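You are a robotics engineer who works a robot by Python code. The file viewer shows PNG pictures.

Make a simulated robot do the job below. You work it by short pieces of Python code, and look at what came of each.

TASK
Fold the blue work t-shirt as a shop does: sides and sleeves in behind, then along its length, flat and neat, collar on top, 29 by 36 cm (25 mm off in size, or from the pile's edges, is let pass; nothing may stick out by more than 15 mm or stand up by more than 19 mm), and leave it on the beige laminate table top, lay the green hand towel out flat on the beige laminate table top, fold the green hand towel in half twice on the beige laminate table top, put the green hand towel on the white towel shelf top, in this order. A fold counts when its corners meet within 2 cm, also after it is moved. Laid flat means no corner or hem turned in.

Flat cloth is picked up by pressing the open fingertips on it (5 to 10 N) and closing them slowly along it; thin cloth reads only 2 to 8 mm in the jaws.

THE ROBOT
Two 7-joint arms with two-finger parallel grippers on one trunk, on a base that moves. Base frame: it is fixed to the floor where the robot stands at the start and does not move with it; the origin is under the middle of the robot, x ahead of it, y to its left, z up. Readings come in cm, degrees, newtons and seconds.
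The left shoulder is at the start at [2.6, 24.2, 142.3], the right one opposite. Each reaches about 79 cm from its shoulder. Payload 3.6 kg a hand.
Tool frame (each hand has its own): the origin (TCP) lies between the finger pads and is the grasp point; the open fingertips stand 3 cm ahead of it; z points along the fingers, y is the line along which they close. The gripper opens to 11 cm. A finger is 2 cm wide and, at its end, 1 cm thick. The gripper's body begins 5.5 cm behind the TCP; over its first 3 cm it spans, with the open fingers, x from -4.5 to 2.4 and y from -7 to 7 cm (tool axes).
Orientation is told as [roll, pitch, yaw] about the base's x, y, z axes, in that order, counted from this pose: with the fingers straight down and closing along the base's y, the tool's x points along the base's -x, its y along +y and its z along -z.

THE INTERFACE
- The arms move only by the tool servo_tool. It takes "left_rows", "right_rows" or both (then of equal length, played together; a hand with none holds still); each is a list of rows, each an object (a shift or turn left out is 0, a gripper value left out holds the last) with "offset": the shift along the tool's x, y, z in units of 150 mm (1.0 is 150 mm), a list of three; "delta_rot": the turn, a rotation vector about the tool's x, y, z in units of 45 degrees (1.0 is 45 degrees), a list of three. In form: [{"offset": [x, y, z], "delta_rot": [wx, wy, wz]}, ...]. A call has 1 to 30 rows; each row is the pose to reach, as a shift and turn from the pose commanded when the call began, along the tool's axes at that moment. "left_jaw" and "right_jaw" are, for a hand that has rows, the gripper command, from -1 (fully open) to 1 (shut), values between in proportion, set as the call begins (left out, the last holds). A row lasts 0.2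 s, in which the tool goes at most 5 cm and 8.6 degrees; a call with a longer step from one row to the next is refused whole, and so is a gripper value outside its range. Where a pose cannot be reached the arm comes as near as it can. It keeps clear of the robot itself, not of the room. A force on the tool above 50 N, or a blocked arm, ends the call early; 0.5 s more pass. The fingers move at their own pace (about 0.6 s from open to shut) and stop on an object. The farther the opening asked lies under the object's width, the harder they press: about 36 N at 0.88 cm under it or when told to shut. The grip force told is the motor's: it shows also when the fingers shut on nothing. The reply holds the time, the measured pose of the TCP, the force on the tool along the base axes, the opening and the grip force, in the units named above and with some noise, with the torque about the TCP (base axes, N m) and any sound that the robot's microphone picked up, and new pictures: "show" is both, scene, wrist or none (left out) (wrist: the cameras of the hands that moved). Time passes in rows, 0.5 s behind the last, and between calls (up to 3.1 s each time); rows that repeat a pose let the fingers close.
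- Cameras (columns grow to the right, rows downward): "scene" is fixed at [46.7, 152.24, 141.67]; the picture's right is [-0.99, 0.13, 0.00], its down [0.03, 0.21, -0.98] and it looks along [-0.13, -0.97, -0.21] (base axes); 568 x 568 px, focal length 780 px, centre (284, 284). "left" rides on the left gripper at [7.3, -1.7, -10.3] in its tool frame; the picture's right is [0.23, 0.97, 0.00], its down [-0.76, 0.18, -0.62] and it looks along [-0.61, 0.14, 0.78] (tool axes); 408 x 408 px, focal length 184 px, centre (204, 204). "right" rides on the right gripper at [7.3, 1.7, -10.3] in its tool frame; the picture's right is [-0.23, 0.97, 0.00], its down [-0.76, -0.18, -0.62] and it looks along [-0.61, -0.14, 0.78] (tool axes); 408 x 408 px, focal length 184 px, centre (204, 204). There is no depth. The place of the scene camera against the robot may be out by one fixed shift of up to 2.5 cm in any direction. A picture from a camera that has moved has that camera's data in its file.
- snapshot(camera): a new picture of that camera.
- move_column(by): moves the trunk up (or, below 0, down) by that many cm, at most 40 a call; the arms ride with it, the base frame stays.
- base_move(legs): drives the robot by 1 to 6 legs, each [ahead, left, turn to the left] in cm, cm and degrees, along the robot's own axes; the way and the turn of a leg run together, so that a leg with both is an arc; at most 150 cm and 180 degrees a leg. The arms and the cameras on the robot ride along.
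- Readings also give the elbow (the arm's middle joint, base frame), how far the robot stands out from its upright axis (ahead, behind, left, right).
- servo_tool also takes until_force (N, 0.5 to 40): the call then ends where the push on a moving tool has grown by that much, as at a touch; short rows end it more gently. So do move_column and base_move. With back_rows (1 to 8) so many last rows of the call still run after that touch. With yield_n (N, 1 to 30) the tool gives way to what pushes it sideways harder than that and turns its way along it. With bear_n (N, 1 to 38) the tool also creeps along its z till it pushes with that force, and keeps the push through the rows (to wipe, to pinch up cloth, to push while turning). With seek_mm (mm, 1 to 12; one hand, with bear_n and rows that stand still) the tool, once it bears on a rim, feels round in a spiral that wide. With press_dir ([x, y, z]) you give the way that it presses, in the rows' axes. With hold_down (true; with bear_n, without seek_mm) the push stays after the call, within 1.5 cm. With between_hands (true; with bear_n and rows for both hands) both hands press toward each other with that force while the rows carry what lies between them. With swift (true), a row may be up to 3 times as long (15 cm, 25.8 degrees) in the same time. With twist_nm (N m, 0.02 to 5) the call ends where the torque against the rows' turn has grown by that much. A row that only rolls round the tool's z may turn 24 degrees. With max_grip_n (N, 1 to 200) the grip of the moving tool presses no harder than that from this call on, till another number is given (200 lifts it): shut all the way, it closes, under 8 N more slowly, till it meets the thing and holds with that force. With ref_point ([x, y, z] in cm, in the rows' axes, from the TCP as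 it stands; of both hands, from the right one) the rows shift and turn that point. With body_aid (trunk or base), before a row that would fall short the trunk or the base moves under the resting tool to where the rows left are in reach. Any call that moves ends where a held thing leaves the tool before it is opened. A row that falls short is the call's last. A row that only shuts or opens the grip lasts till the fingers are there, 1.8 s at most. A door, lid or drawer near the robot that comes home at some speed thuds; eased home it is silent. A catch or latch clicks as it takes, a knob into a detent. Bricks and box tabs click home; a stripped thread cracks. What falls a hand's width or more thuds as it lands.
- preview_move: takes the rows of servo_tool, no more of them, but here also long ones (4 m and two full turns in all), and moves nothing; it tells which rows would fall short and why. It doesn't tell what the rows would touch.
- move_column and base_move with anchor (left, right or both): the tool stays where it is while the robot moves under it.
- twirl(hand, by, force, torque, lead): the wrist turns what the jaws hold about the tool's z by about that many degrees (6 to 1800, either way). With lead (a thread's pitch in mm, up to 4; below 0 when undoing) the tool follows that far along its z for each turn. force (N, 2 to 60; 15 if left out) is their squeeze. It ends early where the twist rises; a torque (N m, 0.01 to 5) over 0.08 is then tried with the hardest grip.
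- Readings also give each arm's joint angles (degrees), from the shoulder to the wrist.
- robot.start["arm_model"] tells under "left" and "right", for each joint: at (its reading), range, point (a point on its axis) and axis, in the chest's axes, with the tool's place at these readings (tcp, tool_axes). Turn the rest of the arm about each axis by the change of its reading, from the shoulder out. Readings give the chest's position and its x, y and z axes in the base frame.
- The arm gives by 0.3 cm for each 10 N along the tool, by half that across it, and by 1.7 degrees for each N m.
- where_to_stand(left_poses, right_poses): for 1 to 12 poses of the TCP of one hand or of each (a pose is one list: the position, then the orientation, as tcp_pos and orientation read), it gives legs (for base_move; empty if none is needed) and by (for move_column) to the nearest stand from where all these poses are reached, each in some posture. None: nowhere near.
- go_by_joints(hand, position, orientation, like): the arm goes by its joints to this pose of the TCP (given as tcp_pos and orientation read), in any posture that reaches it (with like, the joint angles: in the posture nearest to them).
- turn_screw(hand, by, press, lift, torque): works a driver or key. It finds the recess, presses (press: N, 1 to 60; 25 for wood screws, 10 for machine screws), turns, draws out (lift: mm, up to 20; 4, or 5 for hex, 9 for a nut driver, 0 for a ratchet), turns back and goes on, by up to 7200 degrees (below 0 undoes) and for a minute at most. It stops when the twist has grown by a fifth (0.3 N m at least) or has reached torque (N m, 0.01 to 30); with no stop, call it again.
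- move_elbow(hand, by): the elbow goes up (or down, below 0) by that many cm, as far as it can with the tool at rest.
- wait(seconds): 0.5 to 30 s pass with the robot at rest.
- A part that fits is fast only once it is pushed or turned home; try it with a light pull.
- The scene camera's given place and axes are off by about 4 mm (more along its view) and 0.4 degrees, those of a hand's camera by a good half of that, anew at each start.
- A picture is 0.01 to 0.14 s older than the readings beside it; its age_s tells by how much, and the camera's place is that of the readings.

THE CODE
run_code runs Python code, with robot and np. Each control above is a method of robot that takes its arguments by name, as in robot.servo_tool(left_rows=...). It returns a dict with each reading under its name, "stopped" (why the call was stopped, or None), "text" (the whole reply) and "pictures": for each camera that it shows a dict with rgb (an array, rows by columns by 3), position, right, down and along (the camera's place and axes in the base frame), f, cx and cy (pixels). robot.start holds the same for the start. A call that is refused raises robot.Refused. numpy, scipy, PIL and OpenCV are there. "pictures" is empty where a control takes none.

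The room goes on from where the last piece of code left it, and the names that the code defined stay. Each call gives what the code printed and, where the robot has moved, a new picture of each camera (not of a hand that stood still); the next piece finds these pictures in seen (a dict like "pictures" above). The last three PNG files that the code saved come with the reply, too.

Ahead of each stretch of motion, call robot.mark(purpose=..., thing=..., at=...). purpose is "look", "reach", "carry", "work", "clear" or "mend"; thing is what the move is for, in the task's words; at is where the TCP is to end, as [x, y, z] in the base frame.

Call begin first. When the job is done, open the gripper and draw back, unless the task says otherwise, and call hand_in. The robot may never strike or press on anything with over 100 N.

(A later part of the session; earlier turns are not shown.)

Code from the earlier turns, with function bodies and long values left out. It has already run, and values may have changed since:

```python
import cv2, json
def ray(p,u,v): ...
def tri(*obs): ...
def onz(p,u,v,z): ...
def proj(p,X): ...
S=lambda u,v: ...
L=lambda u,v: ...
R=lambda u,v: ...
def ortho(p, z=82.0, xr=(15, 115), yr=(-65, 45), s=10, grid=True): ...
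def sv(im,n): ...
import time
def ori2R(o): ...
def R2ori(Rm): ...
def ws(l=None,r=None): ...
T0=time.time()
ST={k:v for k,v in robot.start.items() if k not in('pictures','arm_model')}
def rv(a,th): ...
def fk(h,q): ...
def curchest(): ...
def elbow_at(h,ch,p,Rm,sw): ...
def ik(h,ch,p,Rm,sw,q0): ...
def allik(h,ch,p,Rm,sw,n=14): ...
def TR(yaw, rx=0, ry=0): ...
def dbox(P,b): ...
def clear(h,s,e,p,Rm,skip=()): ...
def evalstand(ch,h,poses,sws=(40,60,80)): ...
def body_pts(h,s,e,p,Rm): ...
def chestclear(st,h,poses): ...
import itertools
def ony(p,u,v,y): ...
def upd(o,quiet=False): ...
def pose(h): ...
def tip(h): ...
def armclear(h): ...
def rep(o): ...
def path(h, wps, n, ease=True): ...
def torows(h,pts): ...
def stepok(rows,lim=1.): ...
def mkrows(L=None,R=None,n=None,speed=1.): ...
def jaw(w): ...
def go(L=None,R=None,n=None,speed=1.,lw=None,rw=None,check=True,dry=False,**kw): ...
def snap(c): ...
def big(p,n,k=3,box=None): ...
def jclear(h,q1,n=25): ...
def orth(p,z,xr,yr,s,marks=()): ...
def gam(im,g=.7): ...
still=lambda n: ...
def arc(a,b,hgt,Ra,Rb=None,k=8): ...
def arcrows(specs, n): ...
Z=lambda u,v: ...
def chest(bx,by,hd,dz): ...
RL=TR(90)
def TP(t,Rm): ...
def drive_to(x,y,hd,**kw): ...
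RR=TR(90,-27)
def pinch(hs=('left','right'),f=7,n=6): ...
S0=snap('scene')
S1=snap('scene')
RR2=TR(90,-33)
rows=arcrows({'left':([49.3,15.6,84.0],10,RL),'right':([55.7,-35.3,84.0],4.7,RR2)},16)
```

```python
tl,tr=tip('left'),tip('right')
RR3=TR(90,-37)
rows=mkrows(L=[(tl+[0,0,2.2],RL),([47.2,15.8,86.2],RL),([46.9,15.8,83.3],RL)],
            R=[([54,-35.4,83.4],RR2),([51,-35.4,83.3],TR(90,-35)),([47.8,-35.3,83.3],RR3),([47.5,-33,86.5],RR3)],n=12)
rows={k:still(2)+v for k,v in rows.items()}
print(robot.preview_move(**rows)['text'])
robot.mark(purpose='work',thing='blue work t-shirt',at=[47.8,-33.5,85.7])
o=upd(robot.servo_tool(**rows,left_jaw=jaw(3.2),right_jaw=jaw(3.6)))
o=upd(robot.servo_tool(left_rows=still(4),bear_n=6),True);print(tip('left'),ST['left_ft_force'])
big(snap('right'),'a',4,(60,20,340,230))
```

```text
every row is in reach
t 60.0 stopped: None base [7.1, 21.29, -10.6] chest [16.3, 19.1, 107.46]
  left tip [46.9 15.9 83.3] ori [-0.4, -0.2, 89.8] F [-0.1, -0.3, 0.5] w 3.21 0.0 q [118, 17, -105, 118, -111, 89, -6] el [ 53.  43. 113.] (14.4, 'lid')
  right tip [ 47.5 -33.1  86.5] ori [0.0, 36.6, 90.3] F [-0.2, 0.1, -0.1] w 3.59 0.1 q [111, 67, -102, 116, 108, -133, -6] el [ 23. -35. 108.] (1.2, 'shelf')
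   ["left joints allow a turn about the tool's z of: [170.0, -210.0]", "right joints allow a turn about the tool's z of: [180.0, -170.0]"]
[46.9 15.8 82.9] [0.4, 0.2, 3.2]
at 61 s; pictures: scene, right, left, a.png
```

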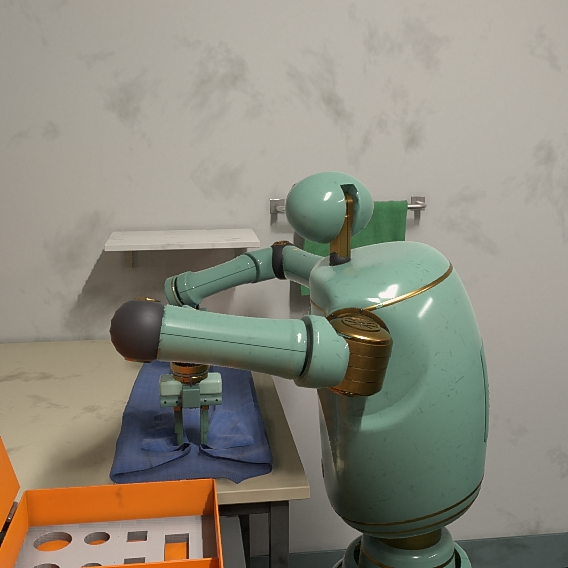

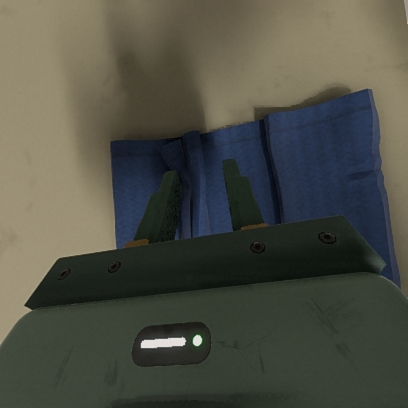

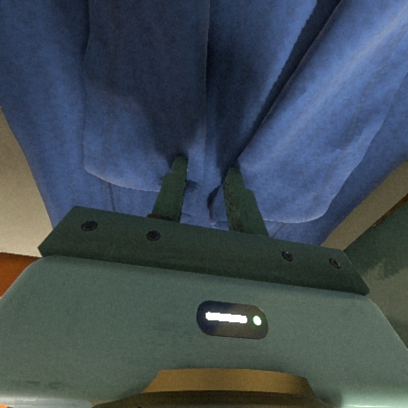

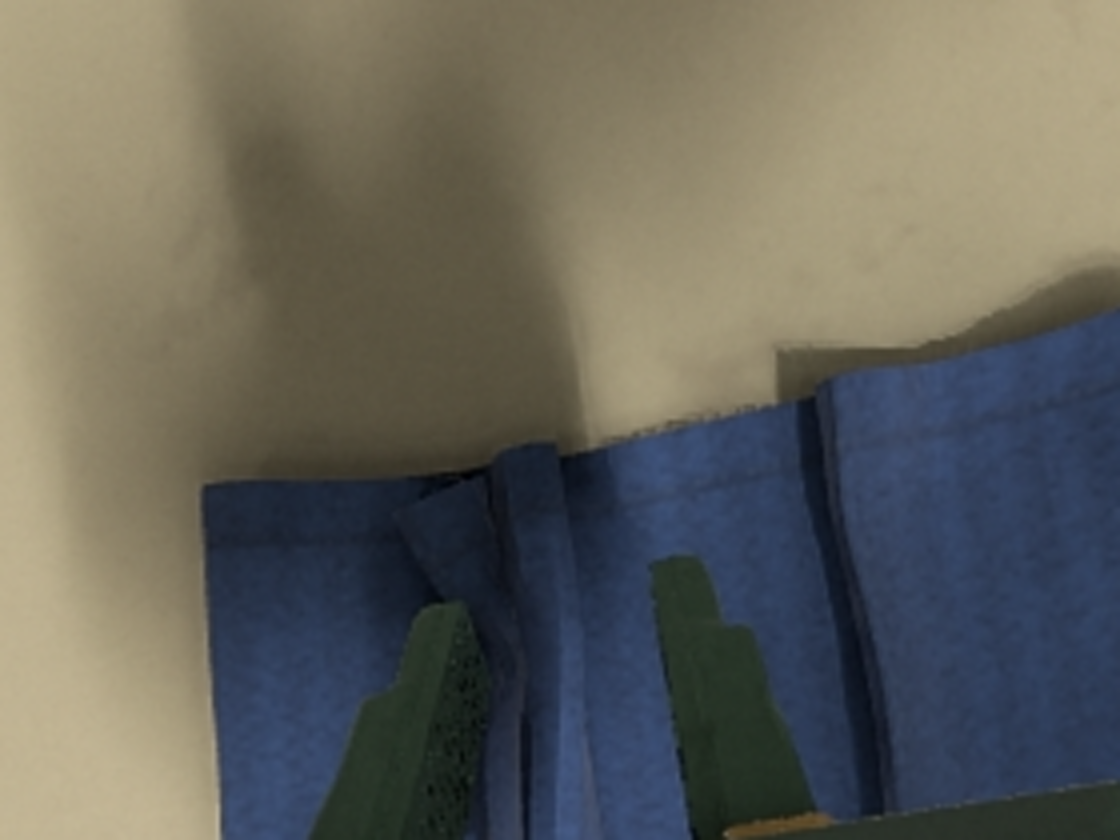

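```python
pr=snap('right');ps=snap('scene')
sv(gam(orth(pr,82.6,(28,66),(-44,-20),30),.6),'a');big(ps,'b',5,(90,320,300,500))
im=cv2.resize(gam(pr['rgb'][100:250,100:260],.55),None,fx=7,fy=7,interpolation=cv2.INTER_CUBIC);sv(im,'c')
print(tip('left'),tip('right'),ST['t'],time.time()-T0)
```

```text
[46.9 15.8 82.9] [ 47.5 -33.   86.5] 61.1 3145.0495421886444
at 61 s; pictures: a.png, b.png, c.png
```

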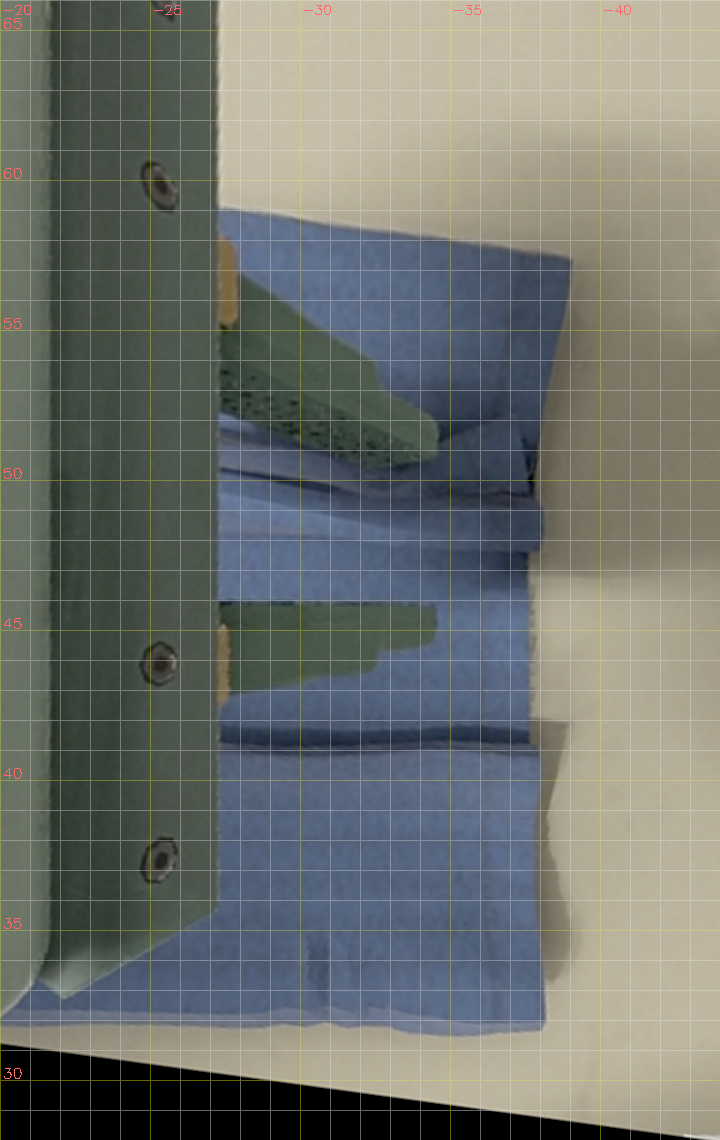

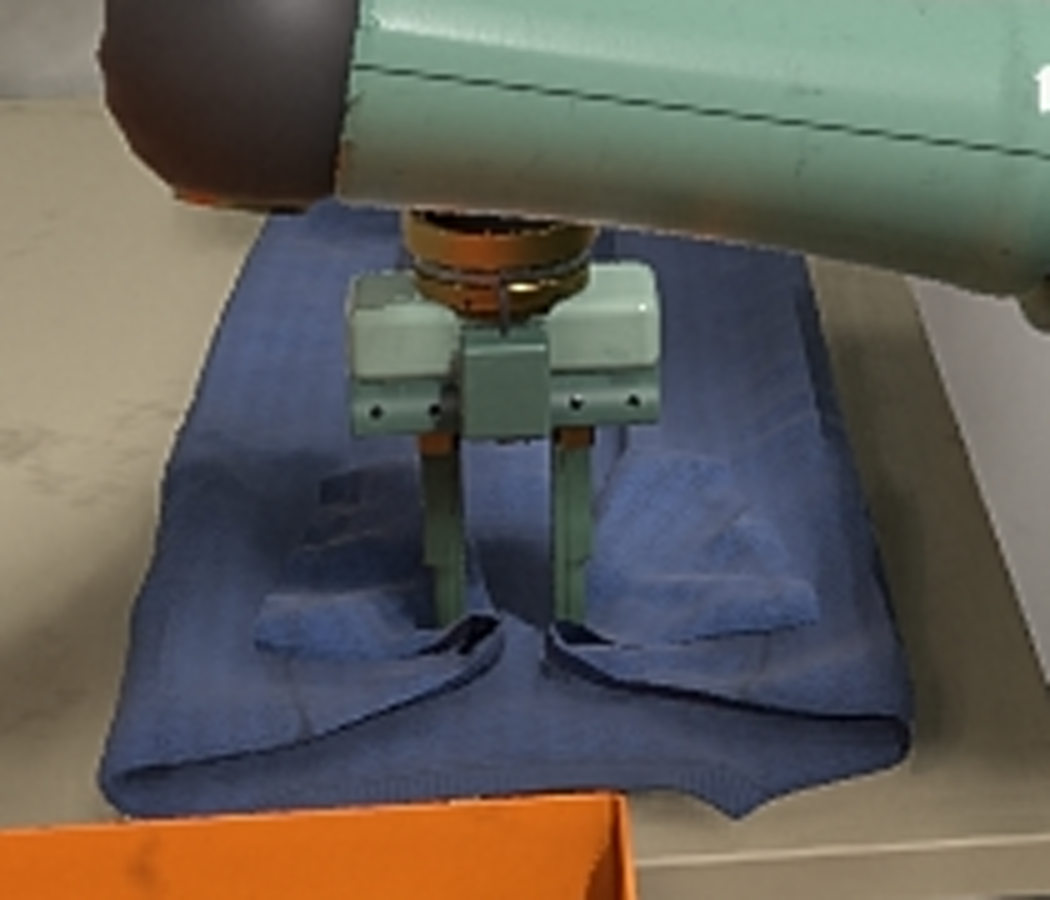

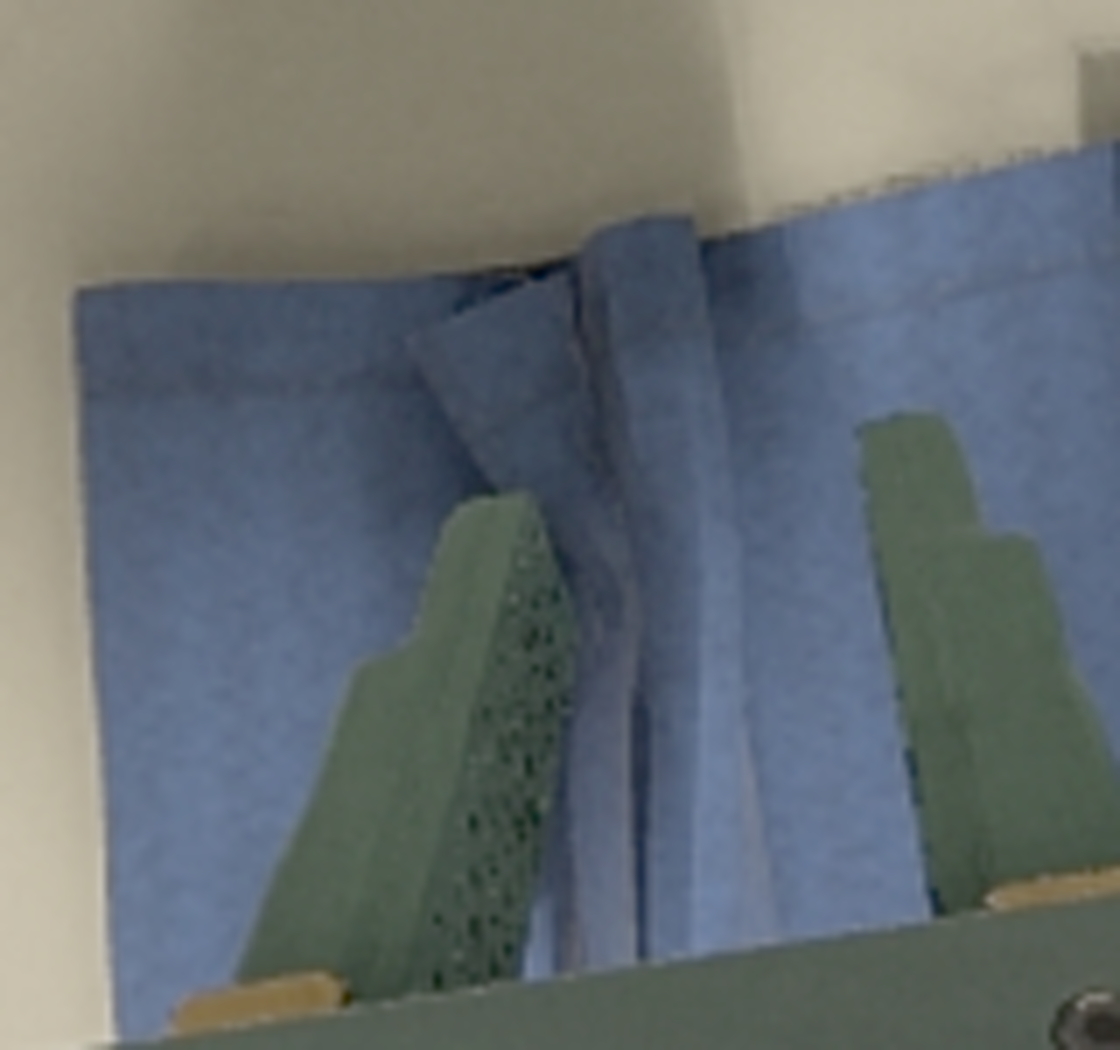

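```python
robot.mark(purpose='mend',thing='blue work t-shirt',at=[58.8,-33.8,85.4])
RR2=TR(90,-32)
o=go(R=[([53.5,-34.5,86.8],RR2),([55.1,-35.3,83.1],RR2)],n=6,rw=0.4)
o=upd(robot.servo_tool(right_rows=still(4),bear_n=4),True);print(tip('right'),ST['right_ft_force'])
tr=tip('right')
o=go(R=[(tr+[3.8,0.5,0],pose('right')[1])],n=6,bear_n=4)
pr=snap('right');sv(gam(orth(pr,82.6,(36,68),(-44,-20),30),.6),'a')
sv(cv2.resize(gam(pr['rgb'][100:250,140:330],.55),None,fx=6,fy=6,interpolation=cv2.INTER_CUBIC),'c')
```

```text
t 62.8 stopped: None base [7.1, 21.29, -10.6] chest [16.24, 19.08, 107.51]
  left tip [46.9 15.8 82.9] ori [-0.5, -0.2, 89.9] F [0.9, 0.7, 4.2] w 3.21 0.5 q [118, 16, -106, 118, -112, 88, -6] el [ 53.  43. 113.] (14.4, 'lid')
  right tip [ 55.  -35.3  83.1] ori [-0.4, 32.3, 89.5] F [-0.5, 0.1, 0.2] w 0.0 0.1 q [104, 57, -97, 93, 99, -117, -24] el [ 28. -33. 106.] (1.6, 'shelf')
   ["right joints allow a turn about the tool's z of: [200.0, -150.0]"]
[ 55.1 -35.6  82.8] [-0.7, 1.1, 2.9]
t 65.8 stopped: None base [7.1, 21.29, -10.6] chest [16.21, 19.11, 107.51]
  left tip [46.9 15.8 82.9] ori [-0.5, -0.1, 89.9] F [0.8, 0.0, 3.7] w 3.21 0.1 q [118, 16, -106, 118, -112, 88, -6] el [ 53.  43. 113.] (14.4, 'lid')
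  right tip [ 58.9 -35.2  82.7] ori [-0.3, 32.5, 89.5] F [-1.4, -0.1, 5.3] w 0.38 0.0 q [102, 50, -96, 82, 97, -115, -29] el [ 31. -31. 105.] (3.5, 'shelf')
   ["right joints allow a turn about the tool's z of: [200.0, -140.0]"]
at 66 s; pictures: scene, right, a.png, c.png
```

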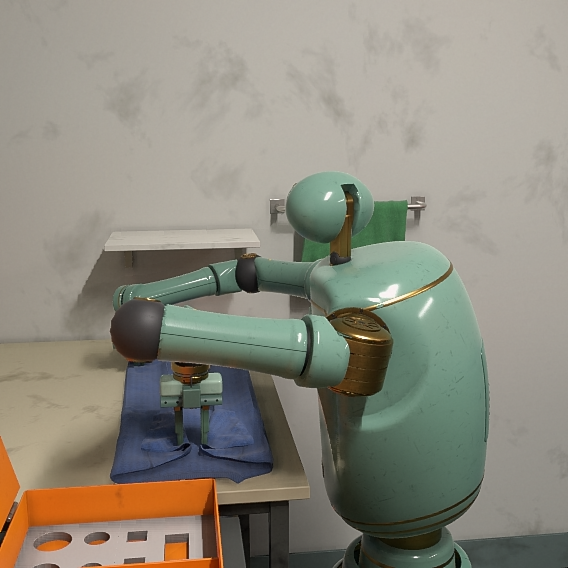

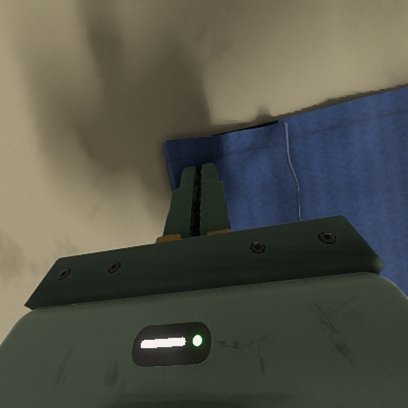

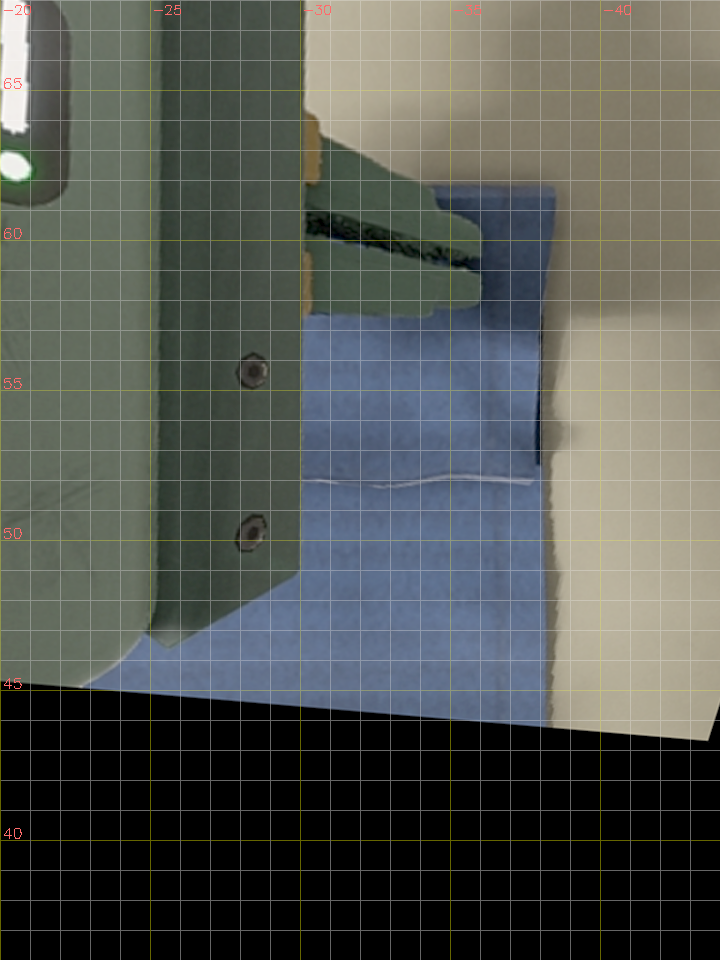

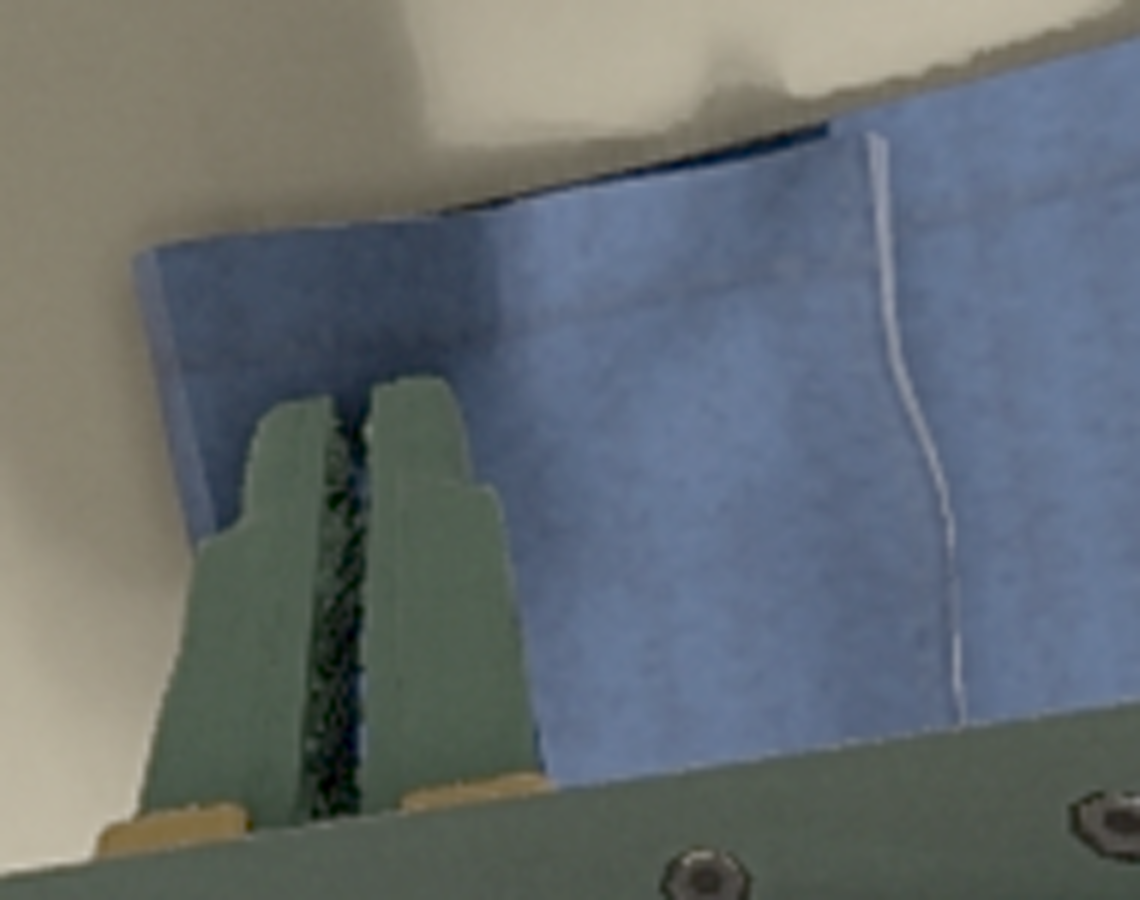

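```python
HL=TR(180,0,-24);HR=TR(0,0,-28)
PL=[TP([56,-35.4,82.9],HL),TP([56,-33,86],HL),TP([56,-28,92],HL),TP([56,-22,97],HL)]
PR=[TP([37.7,-35.4,82.9],HR),TP([37.7,-33,86],HR),TP([37.7,-28,92],HR),TP([37.7,-22,97],HR)]
res=[]
for st in itertools.product((0,1.5),(2,5,8,11,14),(-35,-42,-50,-58,-65),(-24,-30,-35)):
    ch=chest(*st);a=evalstand(ch,'left',PL,(55,75,90))
    if a[1]>58.5: continue
    b=evalstand(ch,'right',PR,(55,75,90))
    res.append((min(c[0] for c in b[2]+a[2]),st,a,b,chestclear(st,'right',PR)))
res.sort(key=lambda r:-r[0])
for r in res[:12]: print(r)
```

```text
(1.9, (0, 5, -65, -24), (38, np.float64(51.5), [(1.9, 'shelf'), (1.9, 'shelf'), (1.9, 'shelf')]), (47, np.float64(54.2), [(2.1, 'shelf'), (2.3, 'shelf'), (2.3, 'shelf')]), 16.0)
(1.9, (0, 5, -65, -30), (36, np.float64(48.0), [(1.9, 'shelf'), (1.9, 'shelf'), (1.9, 'shelf')]), (46, np.float64(51.1), [(2.0, 'shelf'), (2.2, 'shelf'), (2.3, 'shelf')]), 16.0)
(1.9, (0, 5, -65, -35), (36, np.float64(45.6), [(1.9, 'shelf'), (1.9, 'shelf'), (1.9, 'shelf')]), (46, np.float64(49.1), [(2.0, 'shelf'), (2.2, 'shelf'), (2.3, 'shelf')]), 16.0)
(1.9, (0, 8, -58, -24), (43, np.float64(57.0), [(1.9, 'shelf'), (1.9, 'shelf'), (1.9, 'shelf')]), (45, np.float64(52.7), [(1.9, 'shelf'), (2.2, 'shelf'), (2.3, 'shelf')]), 19.7)
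(1.9, (0, 8, -58, -30), (41, np.float64(53.6), [(1.9, 'shelf'), (1.9, 'shelf'), (1.9, 'shelf')]), (44, np.float64(49.5), [(1.9, 'shelf'), (2.1, 'shelf'), (2.3, 'shelf')]), 19.7)
(1.9, (0, 8, -58, -35), (41, np.float64(51.3), [(1.9, 'shelf'), (1.9, 'shelf'), (1.9, 'shelf')]), (44, np.float64(47.3), [(1.9, 'shelf'), (2.1, 'shelf'), (2.3, 'shelf')]), 19.7)
(1.9, (0, 8, -65, -24), (40, np.float64(54.1), [(1.9, 'shelf'), (1.9, 'shelf'), (1.9, 'shelf')]), (48, np.float64(55.6), [(2.3, 'shelf'), (2.3, 'shelf'), (2.3, 'shelf')]), 18.7)
(1.9, (0, 8, -65, -30), (38, np.float64(50.7), [(1.9, 'shelf'), (1.9, 'shelf'), (1.9, 'shelf')]), (47, np.float64(52.5), [(2.2, 'shelf'), (2.3, 'shelf'), (2.3, 'shelf')]), 18.7)
(1.9, (0, 8, -65, -35), (38, np.float64(48.3), [(1.9, 'shelf'), (1.9, 'shelf'), (1.9, 'shelf')]), (47, np.float64(50.4), [(2.2, 'shelf'), (2.3, 'shelf'), (2.3, 'shelf')]), 18.7)
(1.9, (0, 11, -58, -30), (44, np.float64(56.3), [(1.9, 'shelf'), (1.9, 'shelf'), (1.9, 'shelf')]), (45, np.float64(50.9), [(2.1, 'shelf'), (2.3, 'shelf'), (2.3, 'shelf')]), 22.2)
(1.9, (0, 11, -58, -35), (43, np.float64(54.1), [(1.9, 'shelf'), (1.9, 'shelf'), (1.9, 'shelf')]), (44, np.float64(48.7), [(2.1, 'shelf'), (2.3, 'shelf'), (2.3, 'shelf')]), 22.2)
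(1.9, (0, 11, -65, -24), (43, np.float64(56.7), [(1.9, 'shelf'), (1.9, 'shelf'), (1.9, 'shelf')]), (49, np.float64(57.1), [(2.3, 'shelf'), (2.3, 'shelf'), (2.3, 'shelf')]), 21.5)
at 66 s; pictures: none, as the robot has not moved
```

```python
Q=rv([0,0,1],np.radians(49.4))
robot.mark(purpose='reach',thing='blue work t-shirt',at=[55,-35,85.6])
tl,tr=tip('left'),tip('right')
o=go(L=[(tl+[0,0.3,3],pose('left')[1]),([52,27,94],TR(160)),([56,35,96],Q@TR(180,0,-15))],R=[(tr+[0,1,3],pose('right')[1]),([55,-15,93],TR(70,-15)),([52,14,93],Q@TR(0,0,-20))],lw=3.4,rw=3.4)
P3={c:snap(c) for c in('left','right','scene')}
o=drive_to(0.3,8,-60)
```

```text
t 70.9 stopped: None base [7.1, 21.29, -10.6] chest [16.24, 19.1, 107.56]
  left tip [56.  35.1 95.7] ori [-0.1, 14.8, -130.4] F [0.0, 0.2, 0.1] w 3.51 0.1 q [134, 47, -103, 124, -121, 120, 93] el [ 47.  59. 118.] (13.1, 'lid')
  right tip [51.9 14.  93. ] ori [0.3, -20.0, 49.5] F [-0.1, 0.0, -0.2] w 3.4 0.0 q [118, 23, -91, 117, 116, -85, 59] el [ 40. -20. 114.] (13.3, 'shelf')
   ["left joints allow a turn about the tool's z of: [270.0, -110.0]", "right joints allow a turn about the tool's z of: [170.0, -270.0]"]
t 73.6 stopped: None base [0.07, 7.94, -60.6] chest [4.72, -0.73, 107.6]
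  left tip [ 42.6 -20.8  95.7] ori [-0.1, 14.8, 179.8] F [0.2, 0.1, 0.5] w 3.51 0.1 q [134, 47, -103, 124, -121, 120, 93] el [ 55.   2. 118.] (10.2, 'shelf')
  right tip [ 23.8 -31.2  93. ] ori [0.3, -20.0, -0.2] F [0.1, 0.2, -0.2] w 3.4 0.1 q [118, 23, -91, 116, 116, -85, 59] el [-10. -44. 114.] (1.0, 'rail')
at 74 s; pictures: scene, right, left
```

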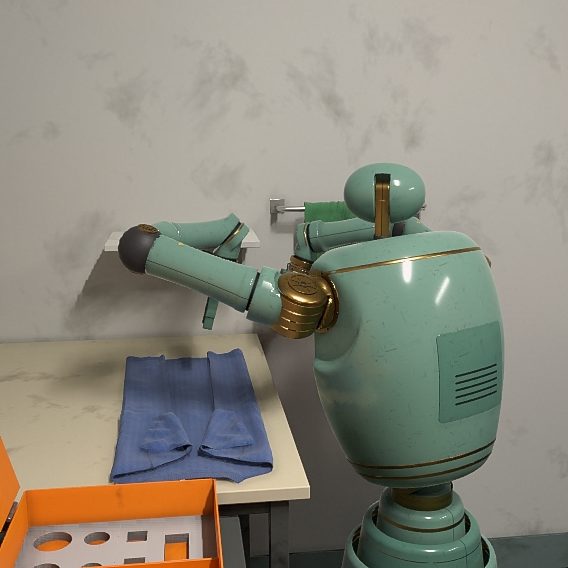

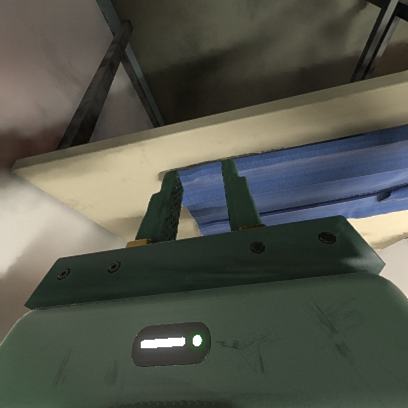

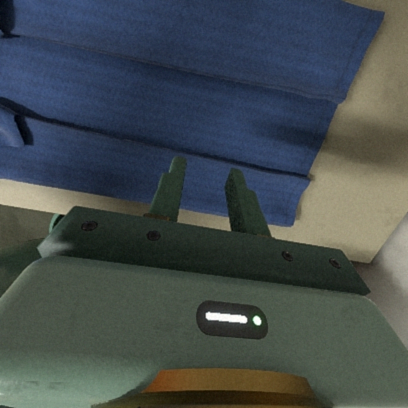

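```python
sv(gam(orth(seen['left'],82.6,(26,66),(-44,10),20)),'a');sv(gam(orth(P3['left'],82.4,(26,70),(-10,38),20)),'b');sv(orth(seen['scene'],82.3,(25,68),(-45,40),14),'c')
```

```text
at 74 s; pictures: a.png, b.png, c.png
```

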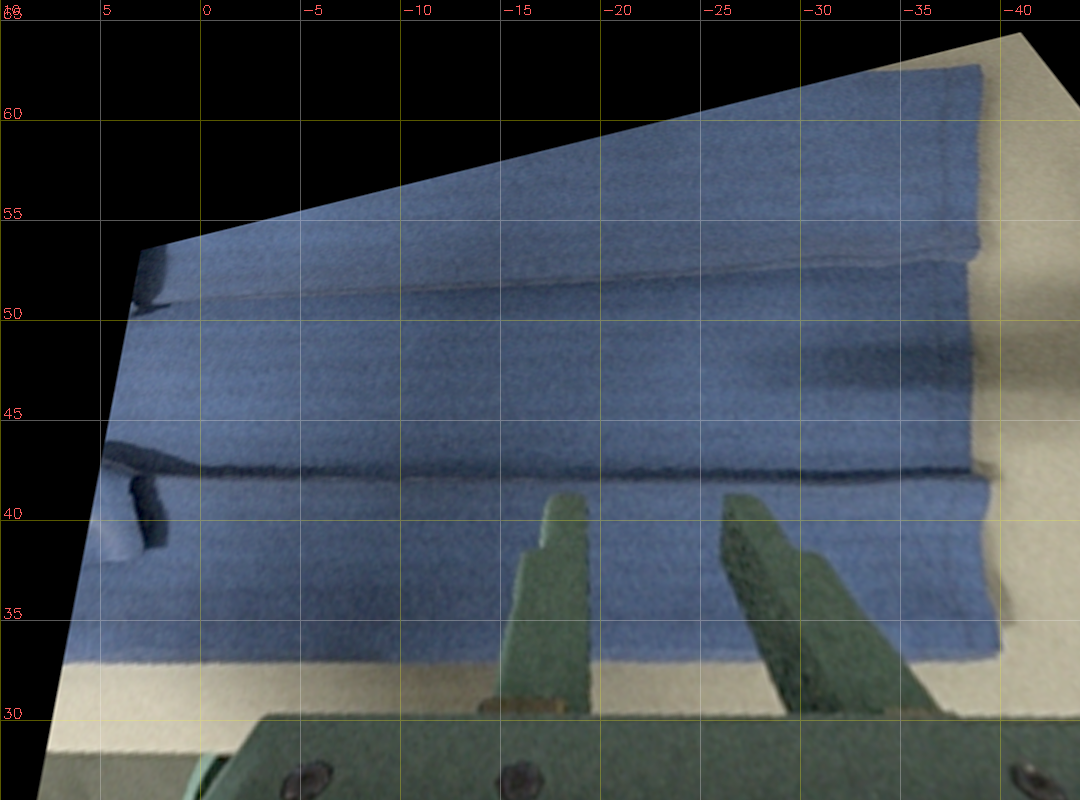

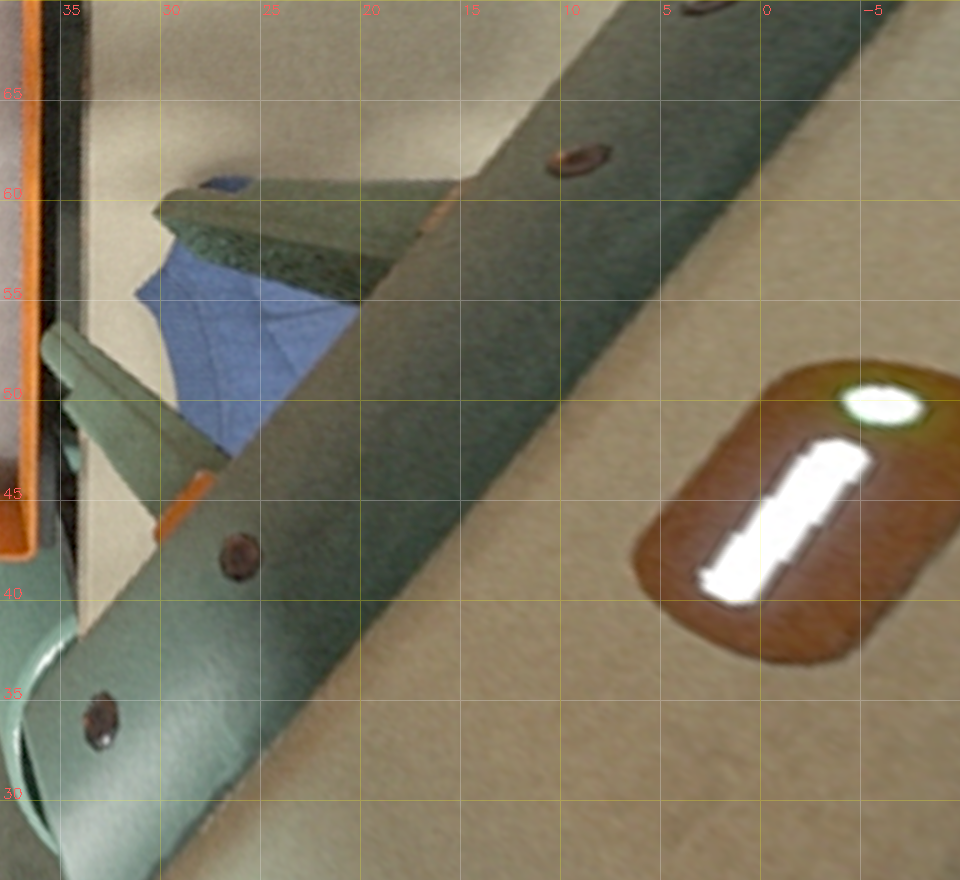

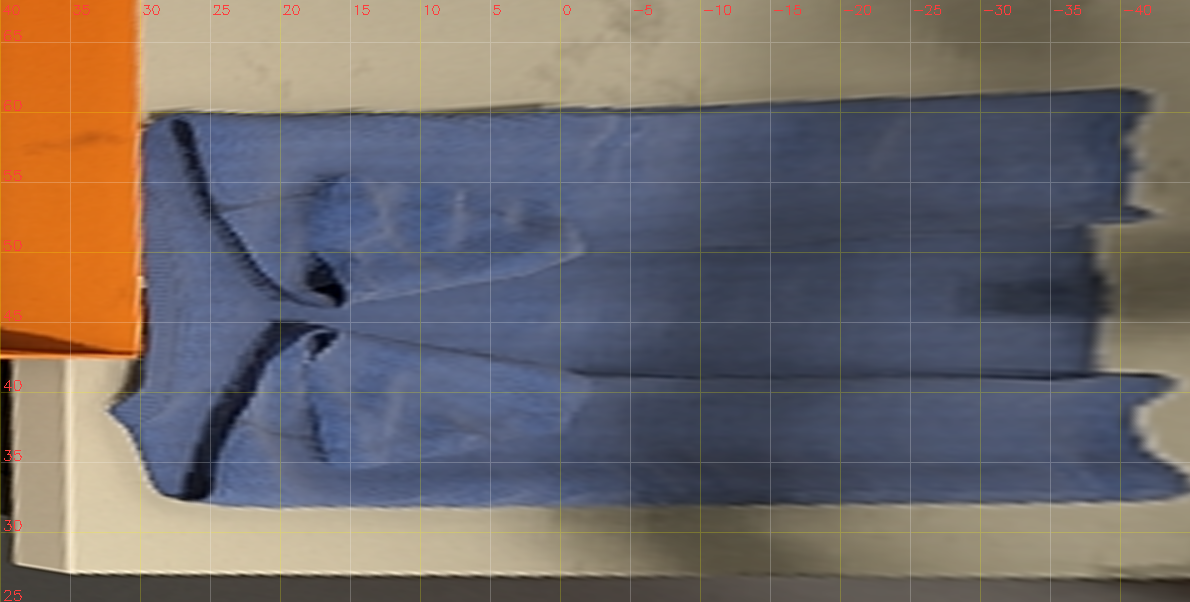

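```python
HL=TR(180,0,-26);HR=TR(0,0,-28)
robot.mark(purpose='reach',thing='blue work t-shirt',at=[55.7,-35.3,85.7])
o=go(L=[([54,-27,88],HL),([57,-33.5,85],HL),([57.0,-35.3,83.8],HL)],R=[([34,-31.5,87.5],HR),([38,-34,85],HR),([38.2,-35.4,83.8],HR)],speed=.6,lw=4,rw=4,until_force=None) if False else go(L=[([54,-27,88],HL),([57,-33.5,85],HL),([57.0,-35.3,83.8],HL)],R=[([34,-31.5,87.5],HR),([38,-34,85],HR),([38.2,-35.4,83.8],HR)],speed=.6,lw=4,rw=4)
sv(gam(orth(snap('left'),82.6,(44,68),(-46,-24),32)),'a');sv(gam(orth(snap('right'),82.6,(26,52),(-46,-24),32)),'b')
```

```text
t 76.8 stopped: None base [0.07, 7.94, -60.6] chest [4.69, -0.76, 107.6]
  left tip [ 56.9 -35.3  83.8] ori [0.1, 26.0, 179.9] F [0.1, 0.1, 0.2] w 4.02 0.2 q [115, 32, -111, 81, -136, 101, 80] el [ 53.  -8. 110.] (2.3, 'shelf')
  right tip [ 38.1 -35.4  83.9] ori [-0.1, -28.0, -0.2] F [0.1, 0.1, -0.4] w 4.0 0.1 q [101, 6, -91, 85, 96, -72, 42] el [ -0. -42. 104.] (2.6, 'shelf')
   ["left joints allow a turn about the tool's z of: [260.0, -110.0]", "right joints allow a turn about the tool's z of: [130.0, -210.0]"]
at 77 s; pictures: scene, right, left, a.png, b.png
```

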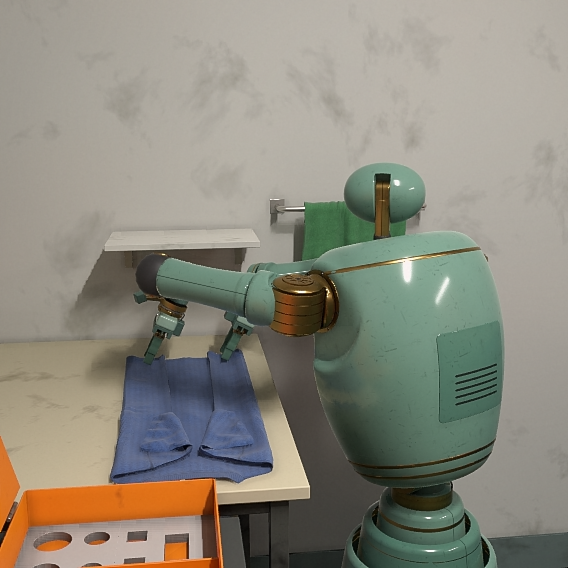

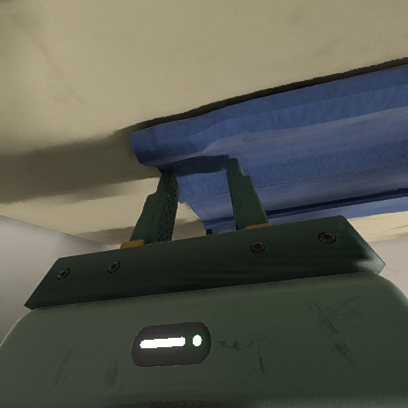

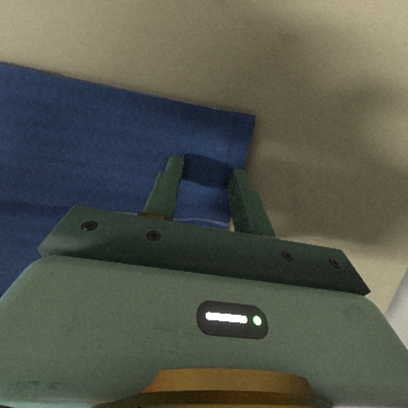

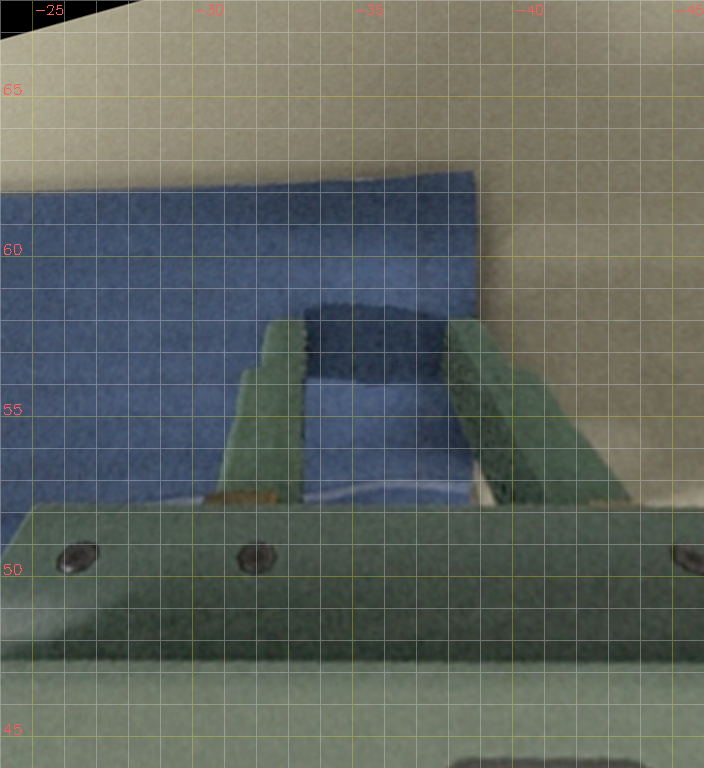

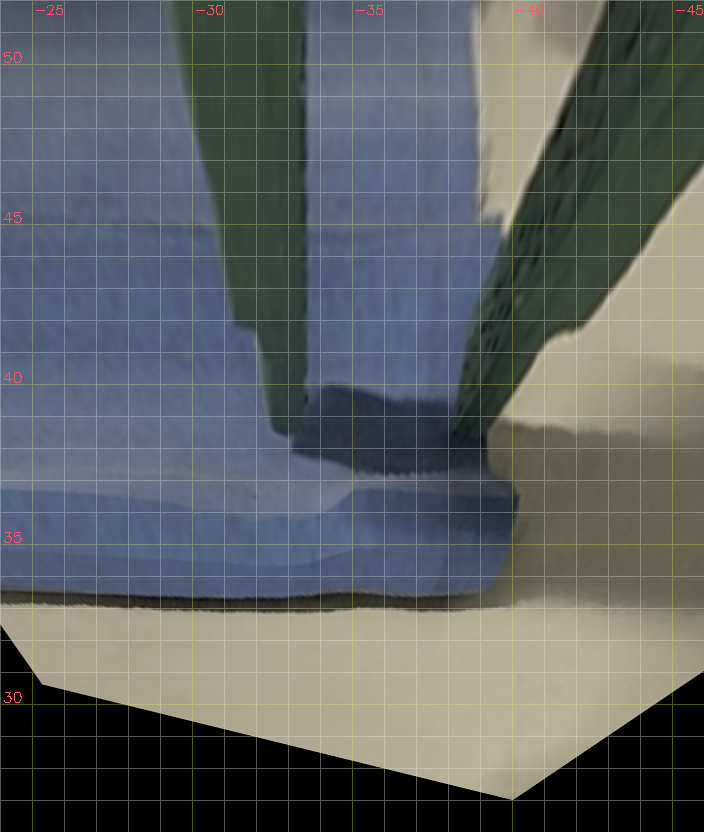

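```python
S0=snap('scene')
robot.mark(purpose='work',thing='blue work t-shirt',at=[56,-35.3,85.5])
o=pinch(n=8)
S1=snap('scene')
sv(np.vstack([orth(S0,82.3,(25,65),(-5,40),16),orth(S1,82.3,(25,65),(-5,40),16)]),'a');big(snap('left'),'b',5,(110,80,310,240));big(snap('right'),'c',5,(110,80,310,240))
```

```text
pressed [(array([ 57.3, -35.3,  83.1]), [-1.1, -0.3, 6.5]), (array([ 38.7, -35.3,  82.9]), [-1.3, -0.1, 6.2])]
t 82.0 stopped: None base [0.07, 7.94, -60.6] chest [4.57, -0.67, 107.59]
  left tip [ 57.4 -35.3  83.2] ori [0.5, 26.2, -180.0] F [-0.8, 1.5, 8.7] w 1.32 5.8 q [113, 32, -111, 80, -136, 100, 80] el [ 53.  -8. 110.] (3.0, 'shelf')
  right tip [ 38.9 -35.3  82.9] ori [-0.2, -28.3, -0.2] F [0.8, -0.2, 7.0] w 0.78 7.0 q [99, 4, -91, 82, 94, -72, 40] el [  0. -41. 104.] (3.6, 'shelf')
   ["left joints allow a turn about the tool's z of: [260.0, -100.0]", "right joints allow a turn about the tool's z of: [130.0, -210.0]"]
at 82 s; pictures: scene, right, left, a.png, b.png, c.png
```

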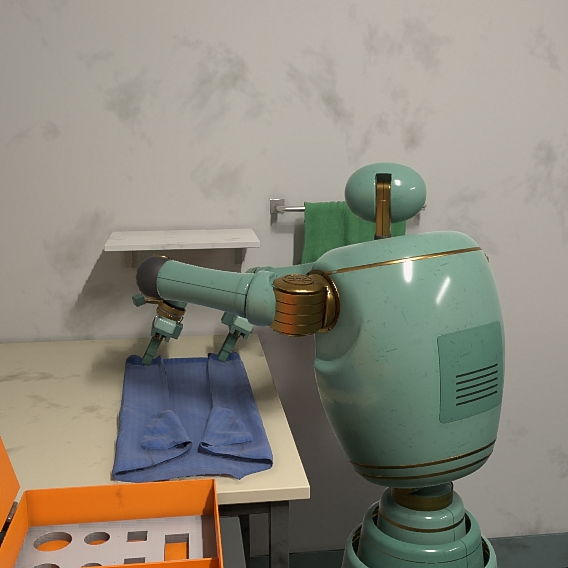

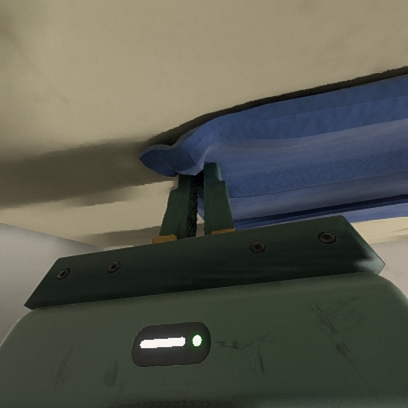

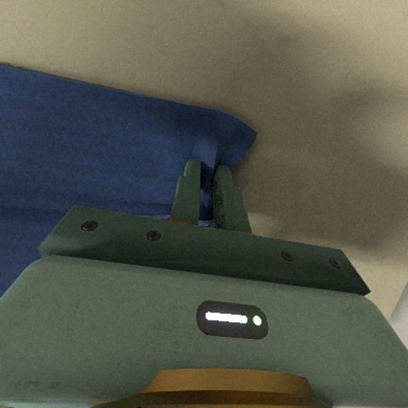

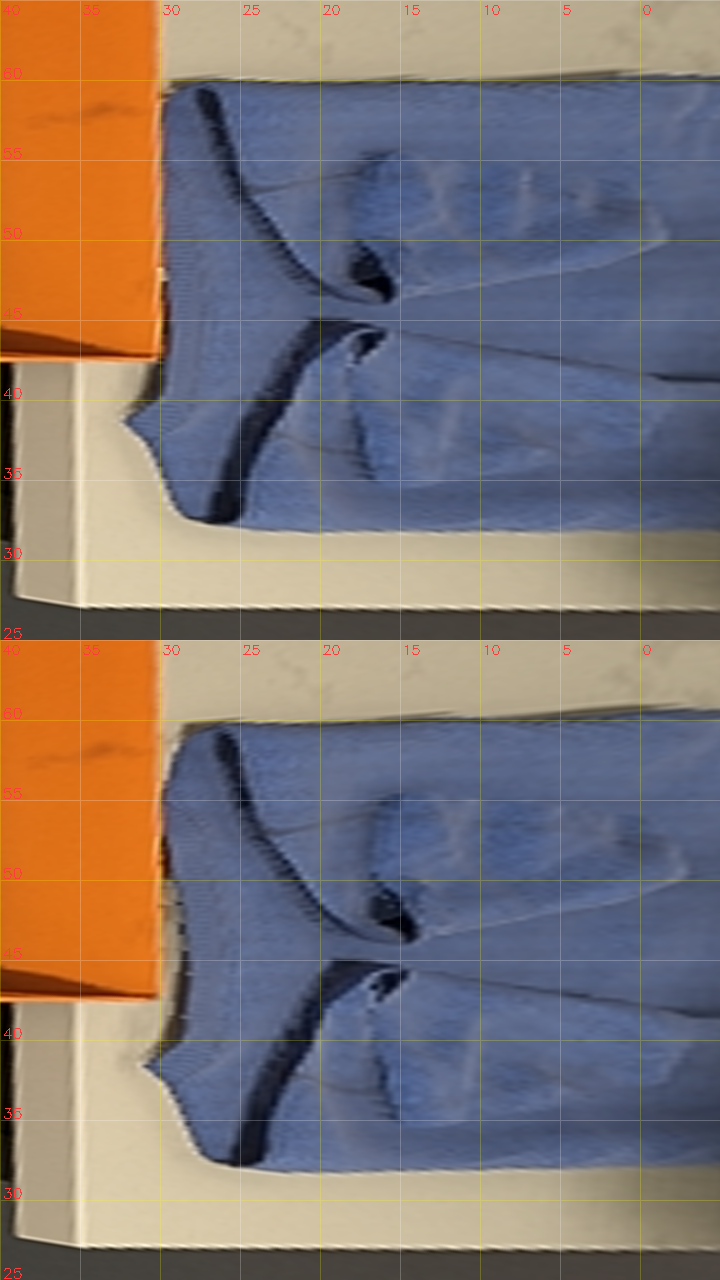

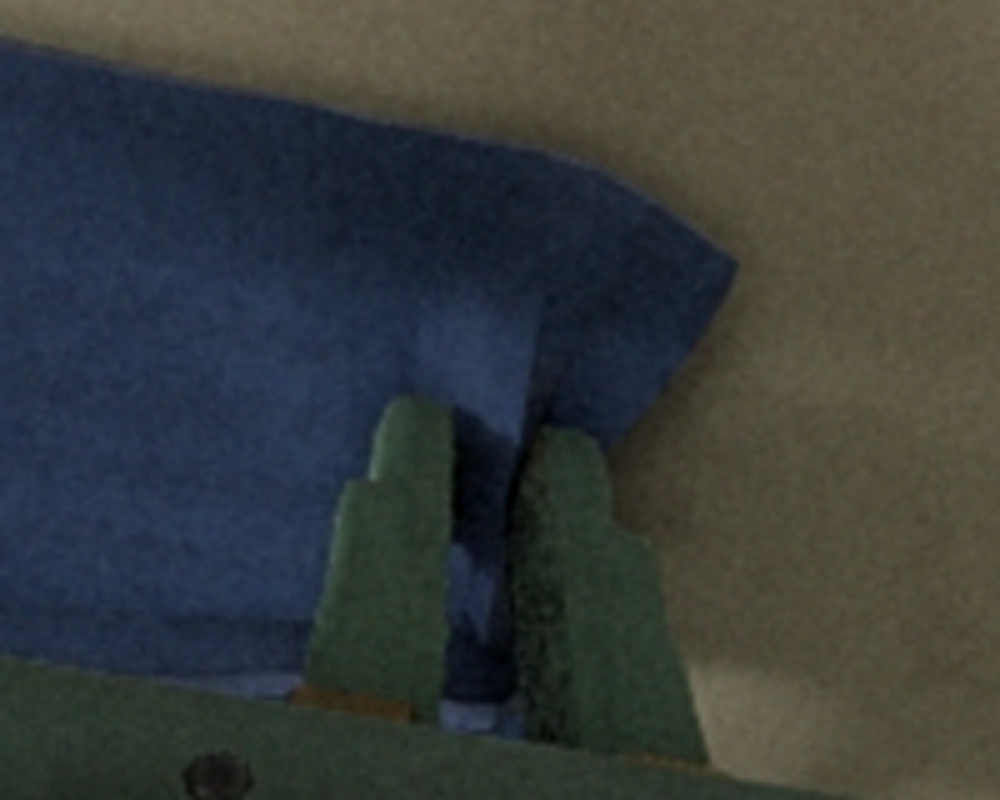

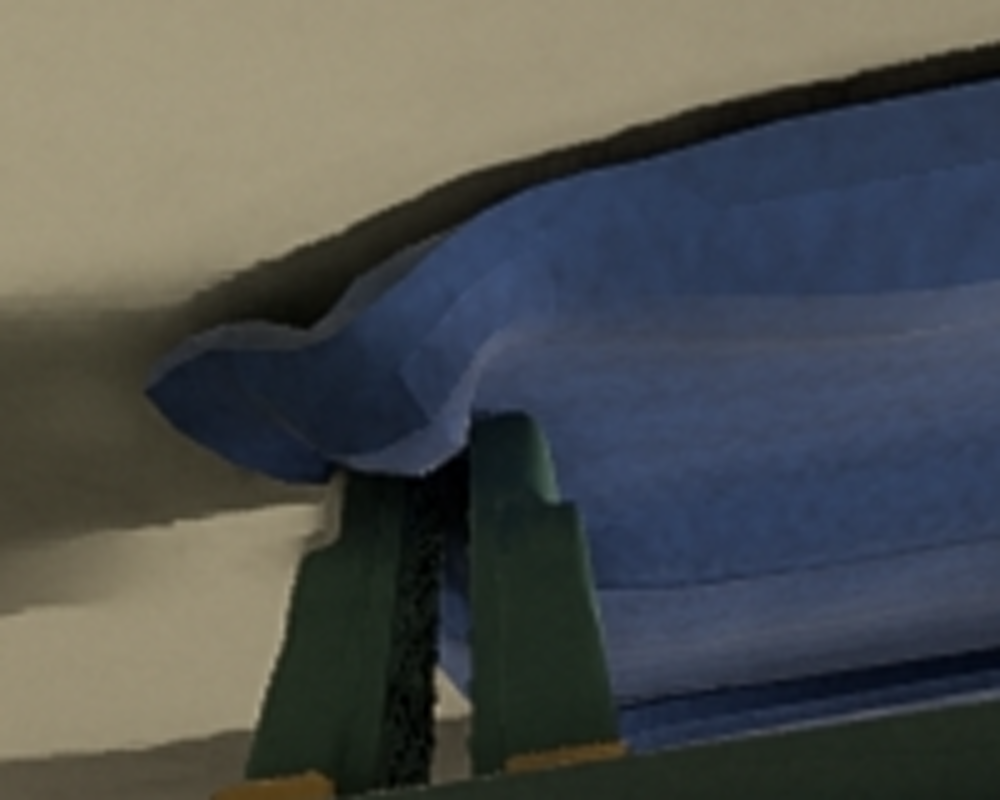

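```python
o=upd(robot.servo_tool(left_rows=still(2),right_rows=still(2),left_jaw=1,right_jaw=1,max_grip_n=20),True);print(ST['left_grip_width'],ST['right_grip_width'])
robot.mark(purpose='work',thing='blue work t-shirt',at=[55,23.4,87])
HL2=TR(180,0,-20);HR2=TR(0,0,-20)
o=go(L=[([57.4,-33,85.8],HL),([57.4,-28,93],HL),([57.4,-20,101],HL2)],R=[([38.9,-33,85.6],HR),([38.9,-28,93],HR),([38.9,-20,101],HR2)],speed=.6)
big(snap('scene'),'c',4,(80,250,330,500))
```

```text
0.84 0.62
t 85.5 stopped: None base [0.07, 7.94, -60.6] chest [4.71, -0.76, 107.57]
  left tip [ 57.5 -20.1 100.6] ori [-0.1, 19.9, -179.9] F [0.0, 0.0, -0.1] w 0.73 21.8 q [145, 57, -114, 107, -129, 123, 62] el [ 56.   8. 118.] (10.3, 'shelf')
  right tip [ 39.  -20.1 100.7] ori [0.5, -19.7, -0.4] F [0.7, 0.0, -0.5] w 0.59 22.3 q [126, -12, -84, 81, 127, -94, 63] el [  6. -34. 118.] (10.2, 'shelf')
   ["left joints allow a turn about the tool's z of: [240.0, -130.0]", "right joints allow a turn about the tool's z of: [140.0, -250.0]"]
at 86 s; pictures: scene, right, left, c.png
```

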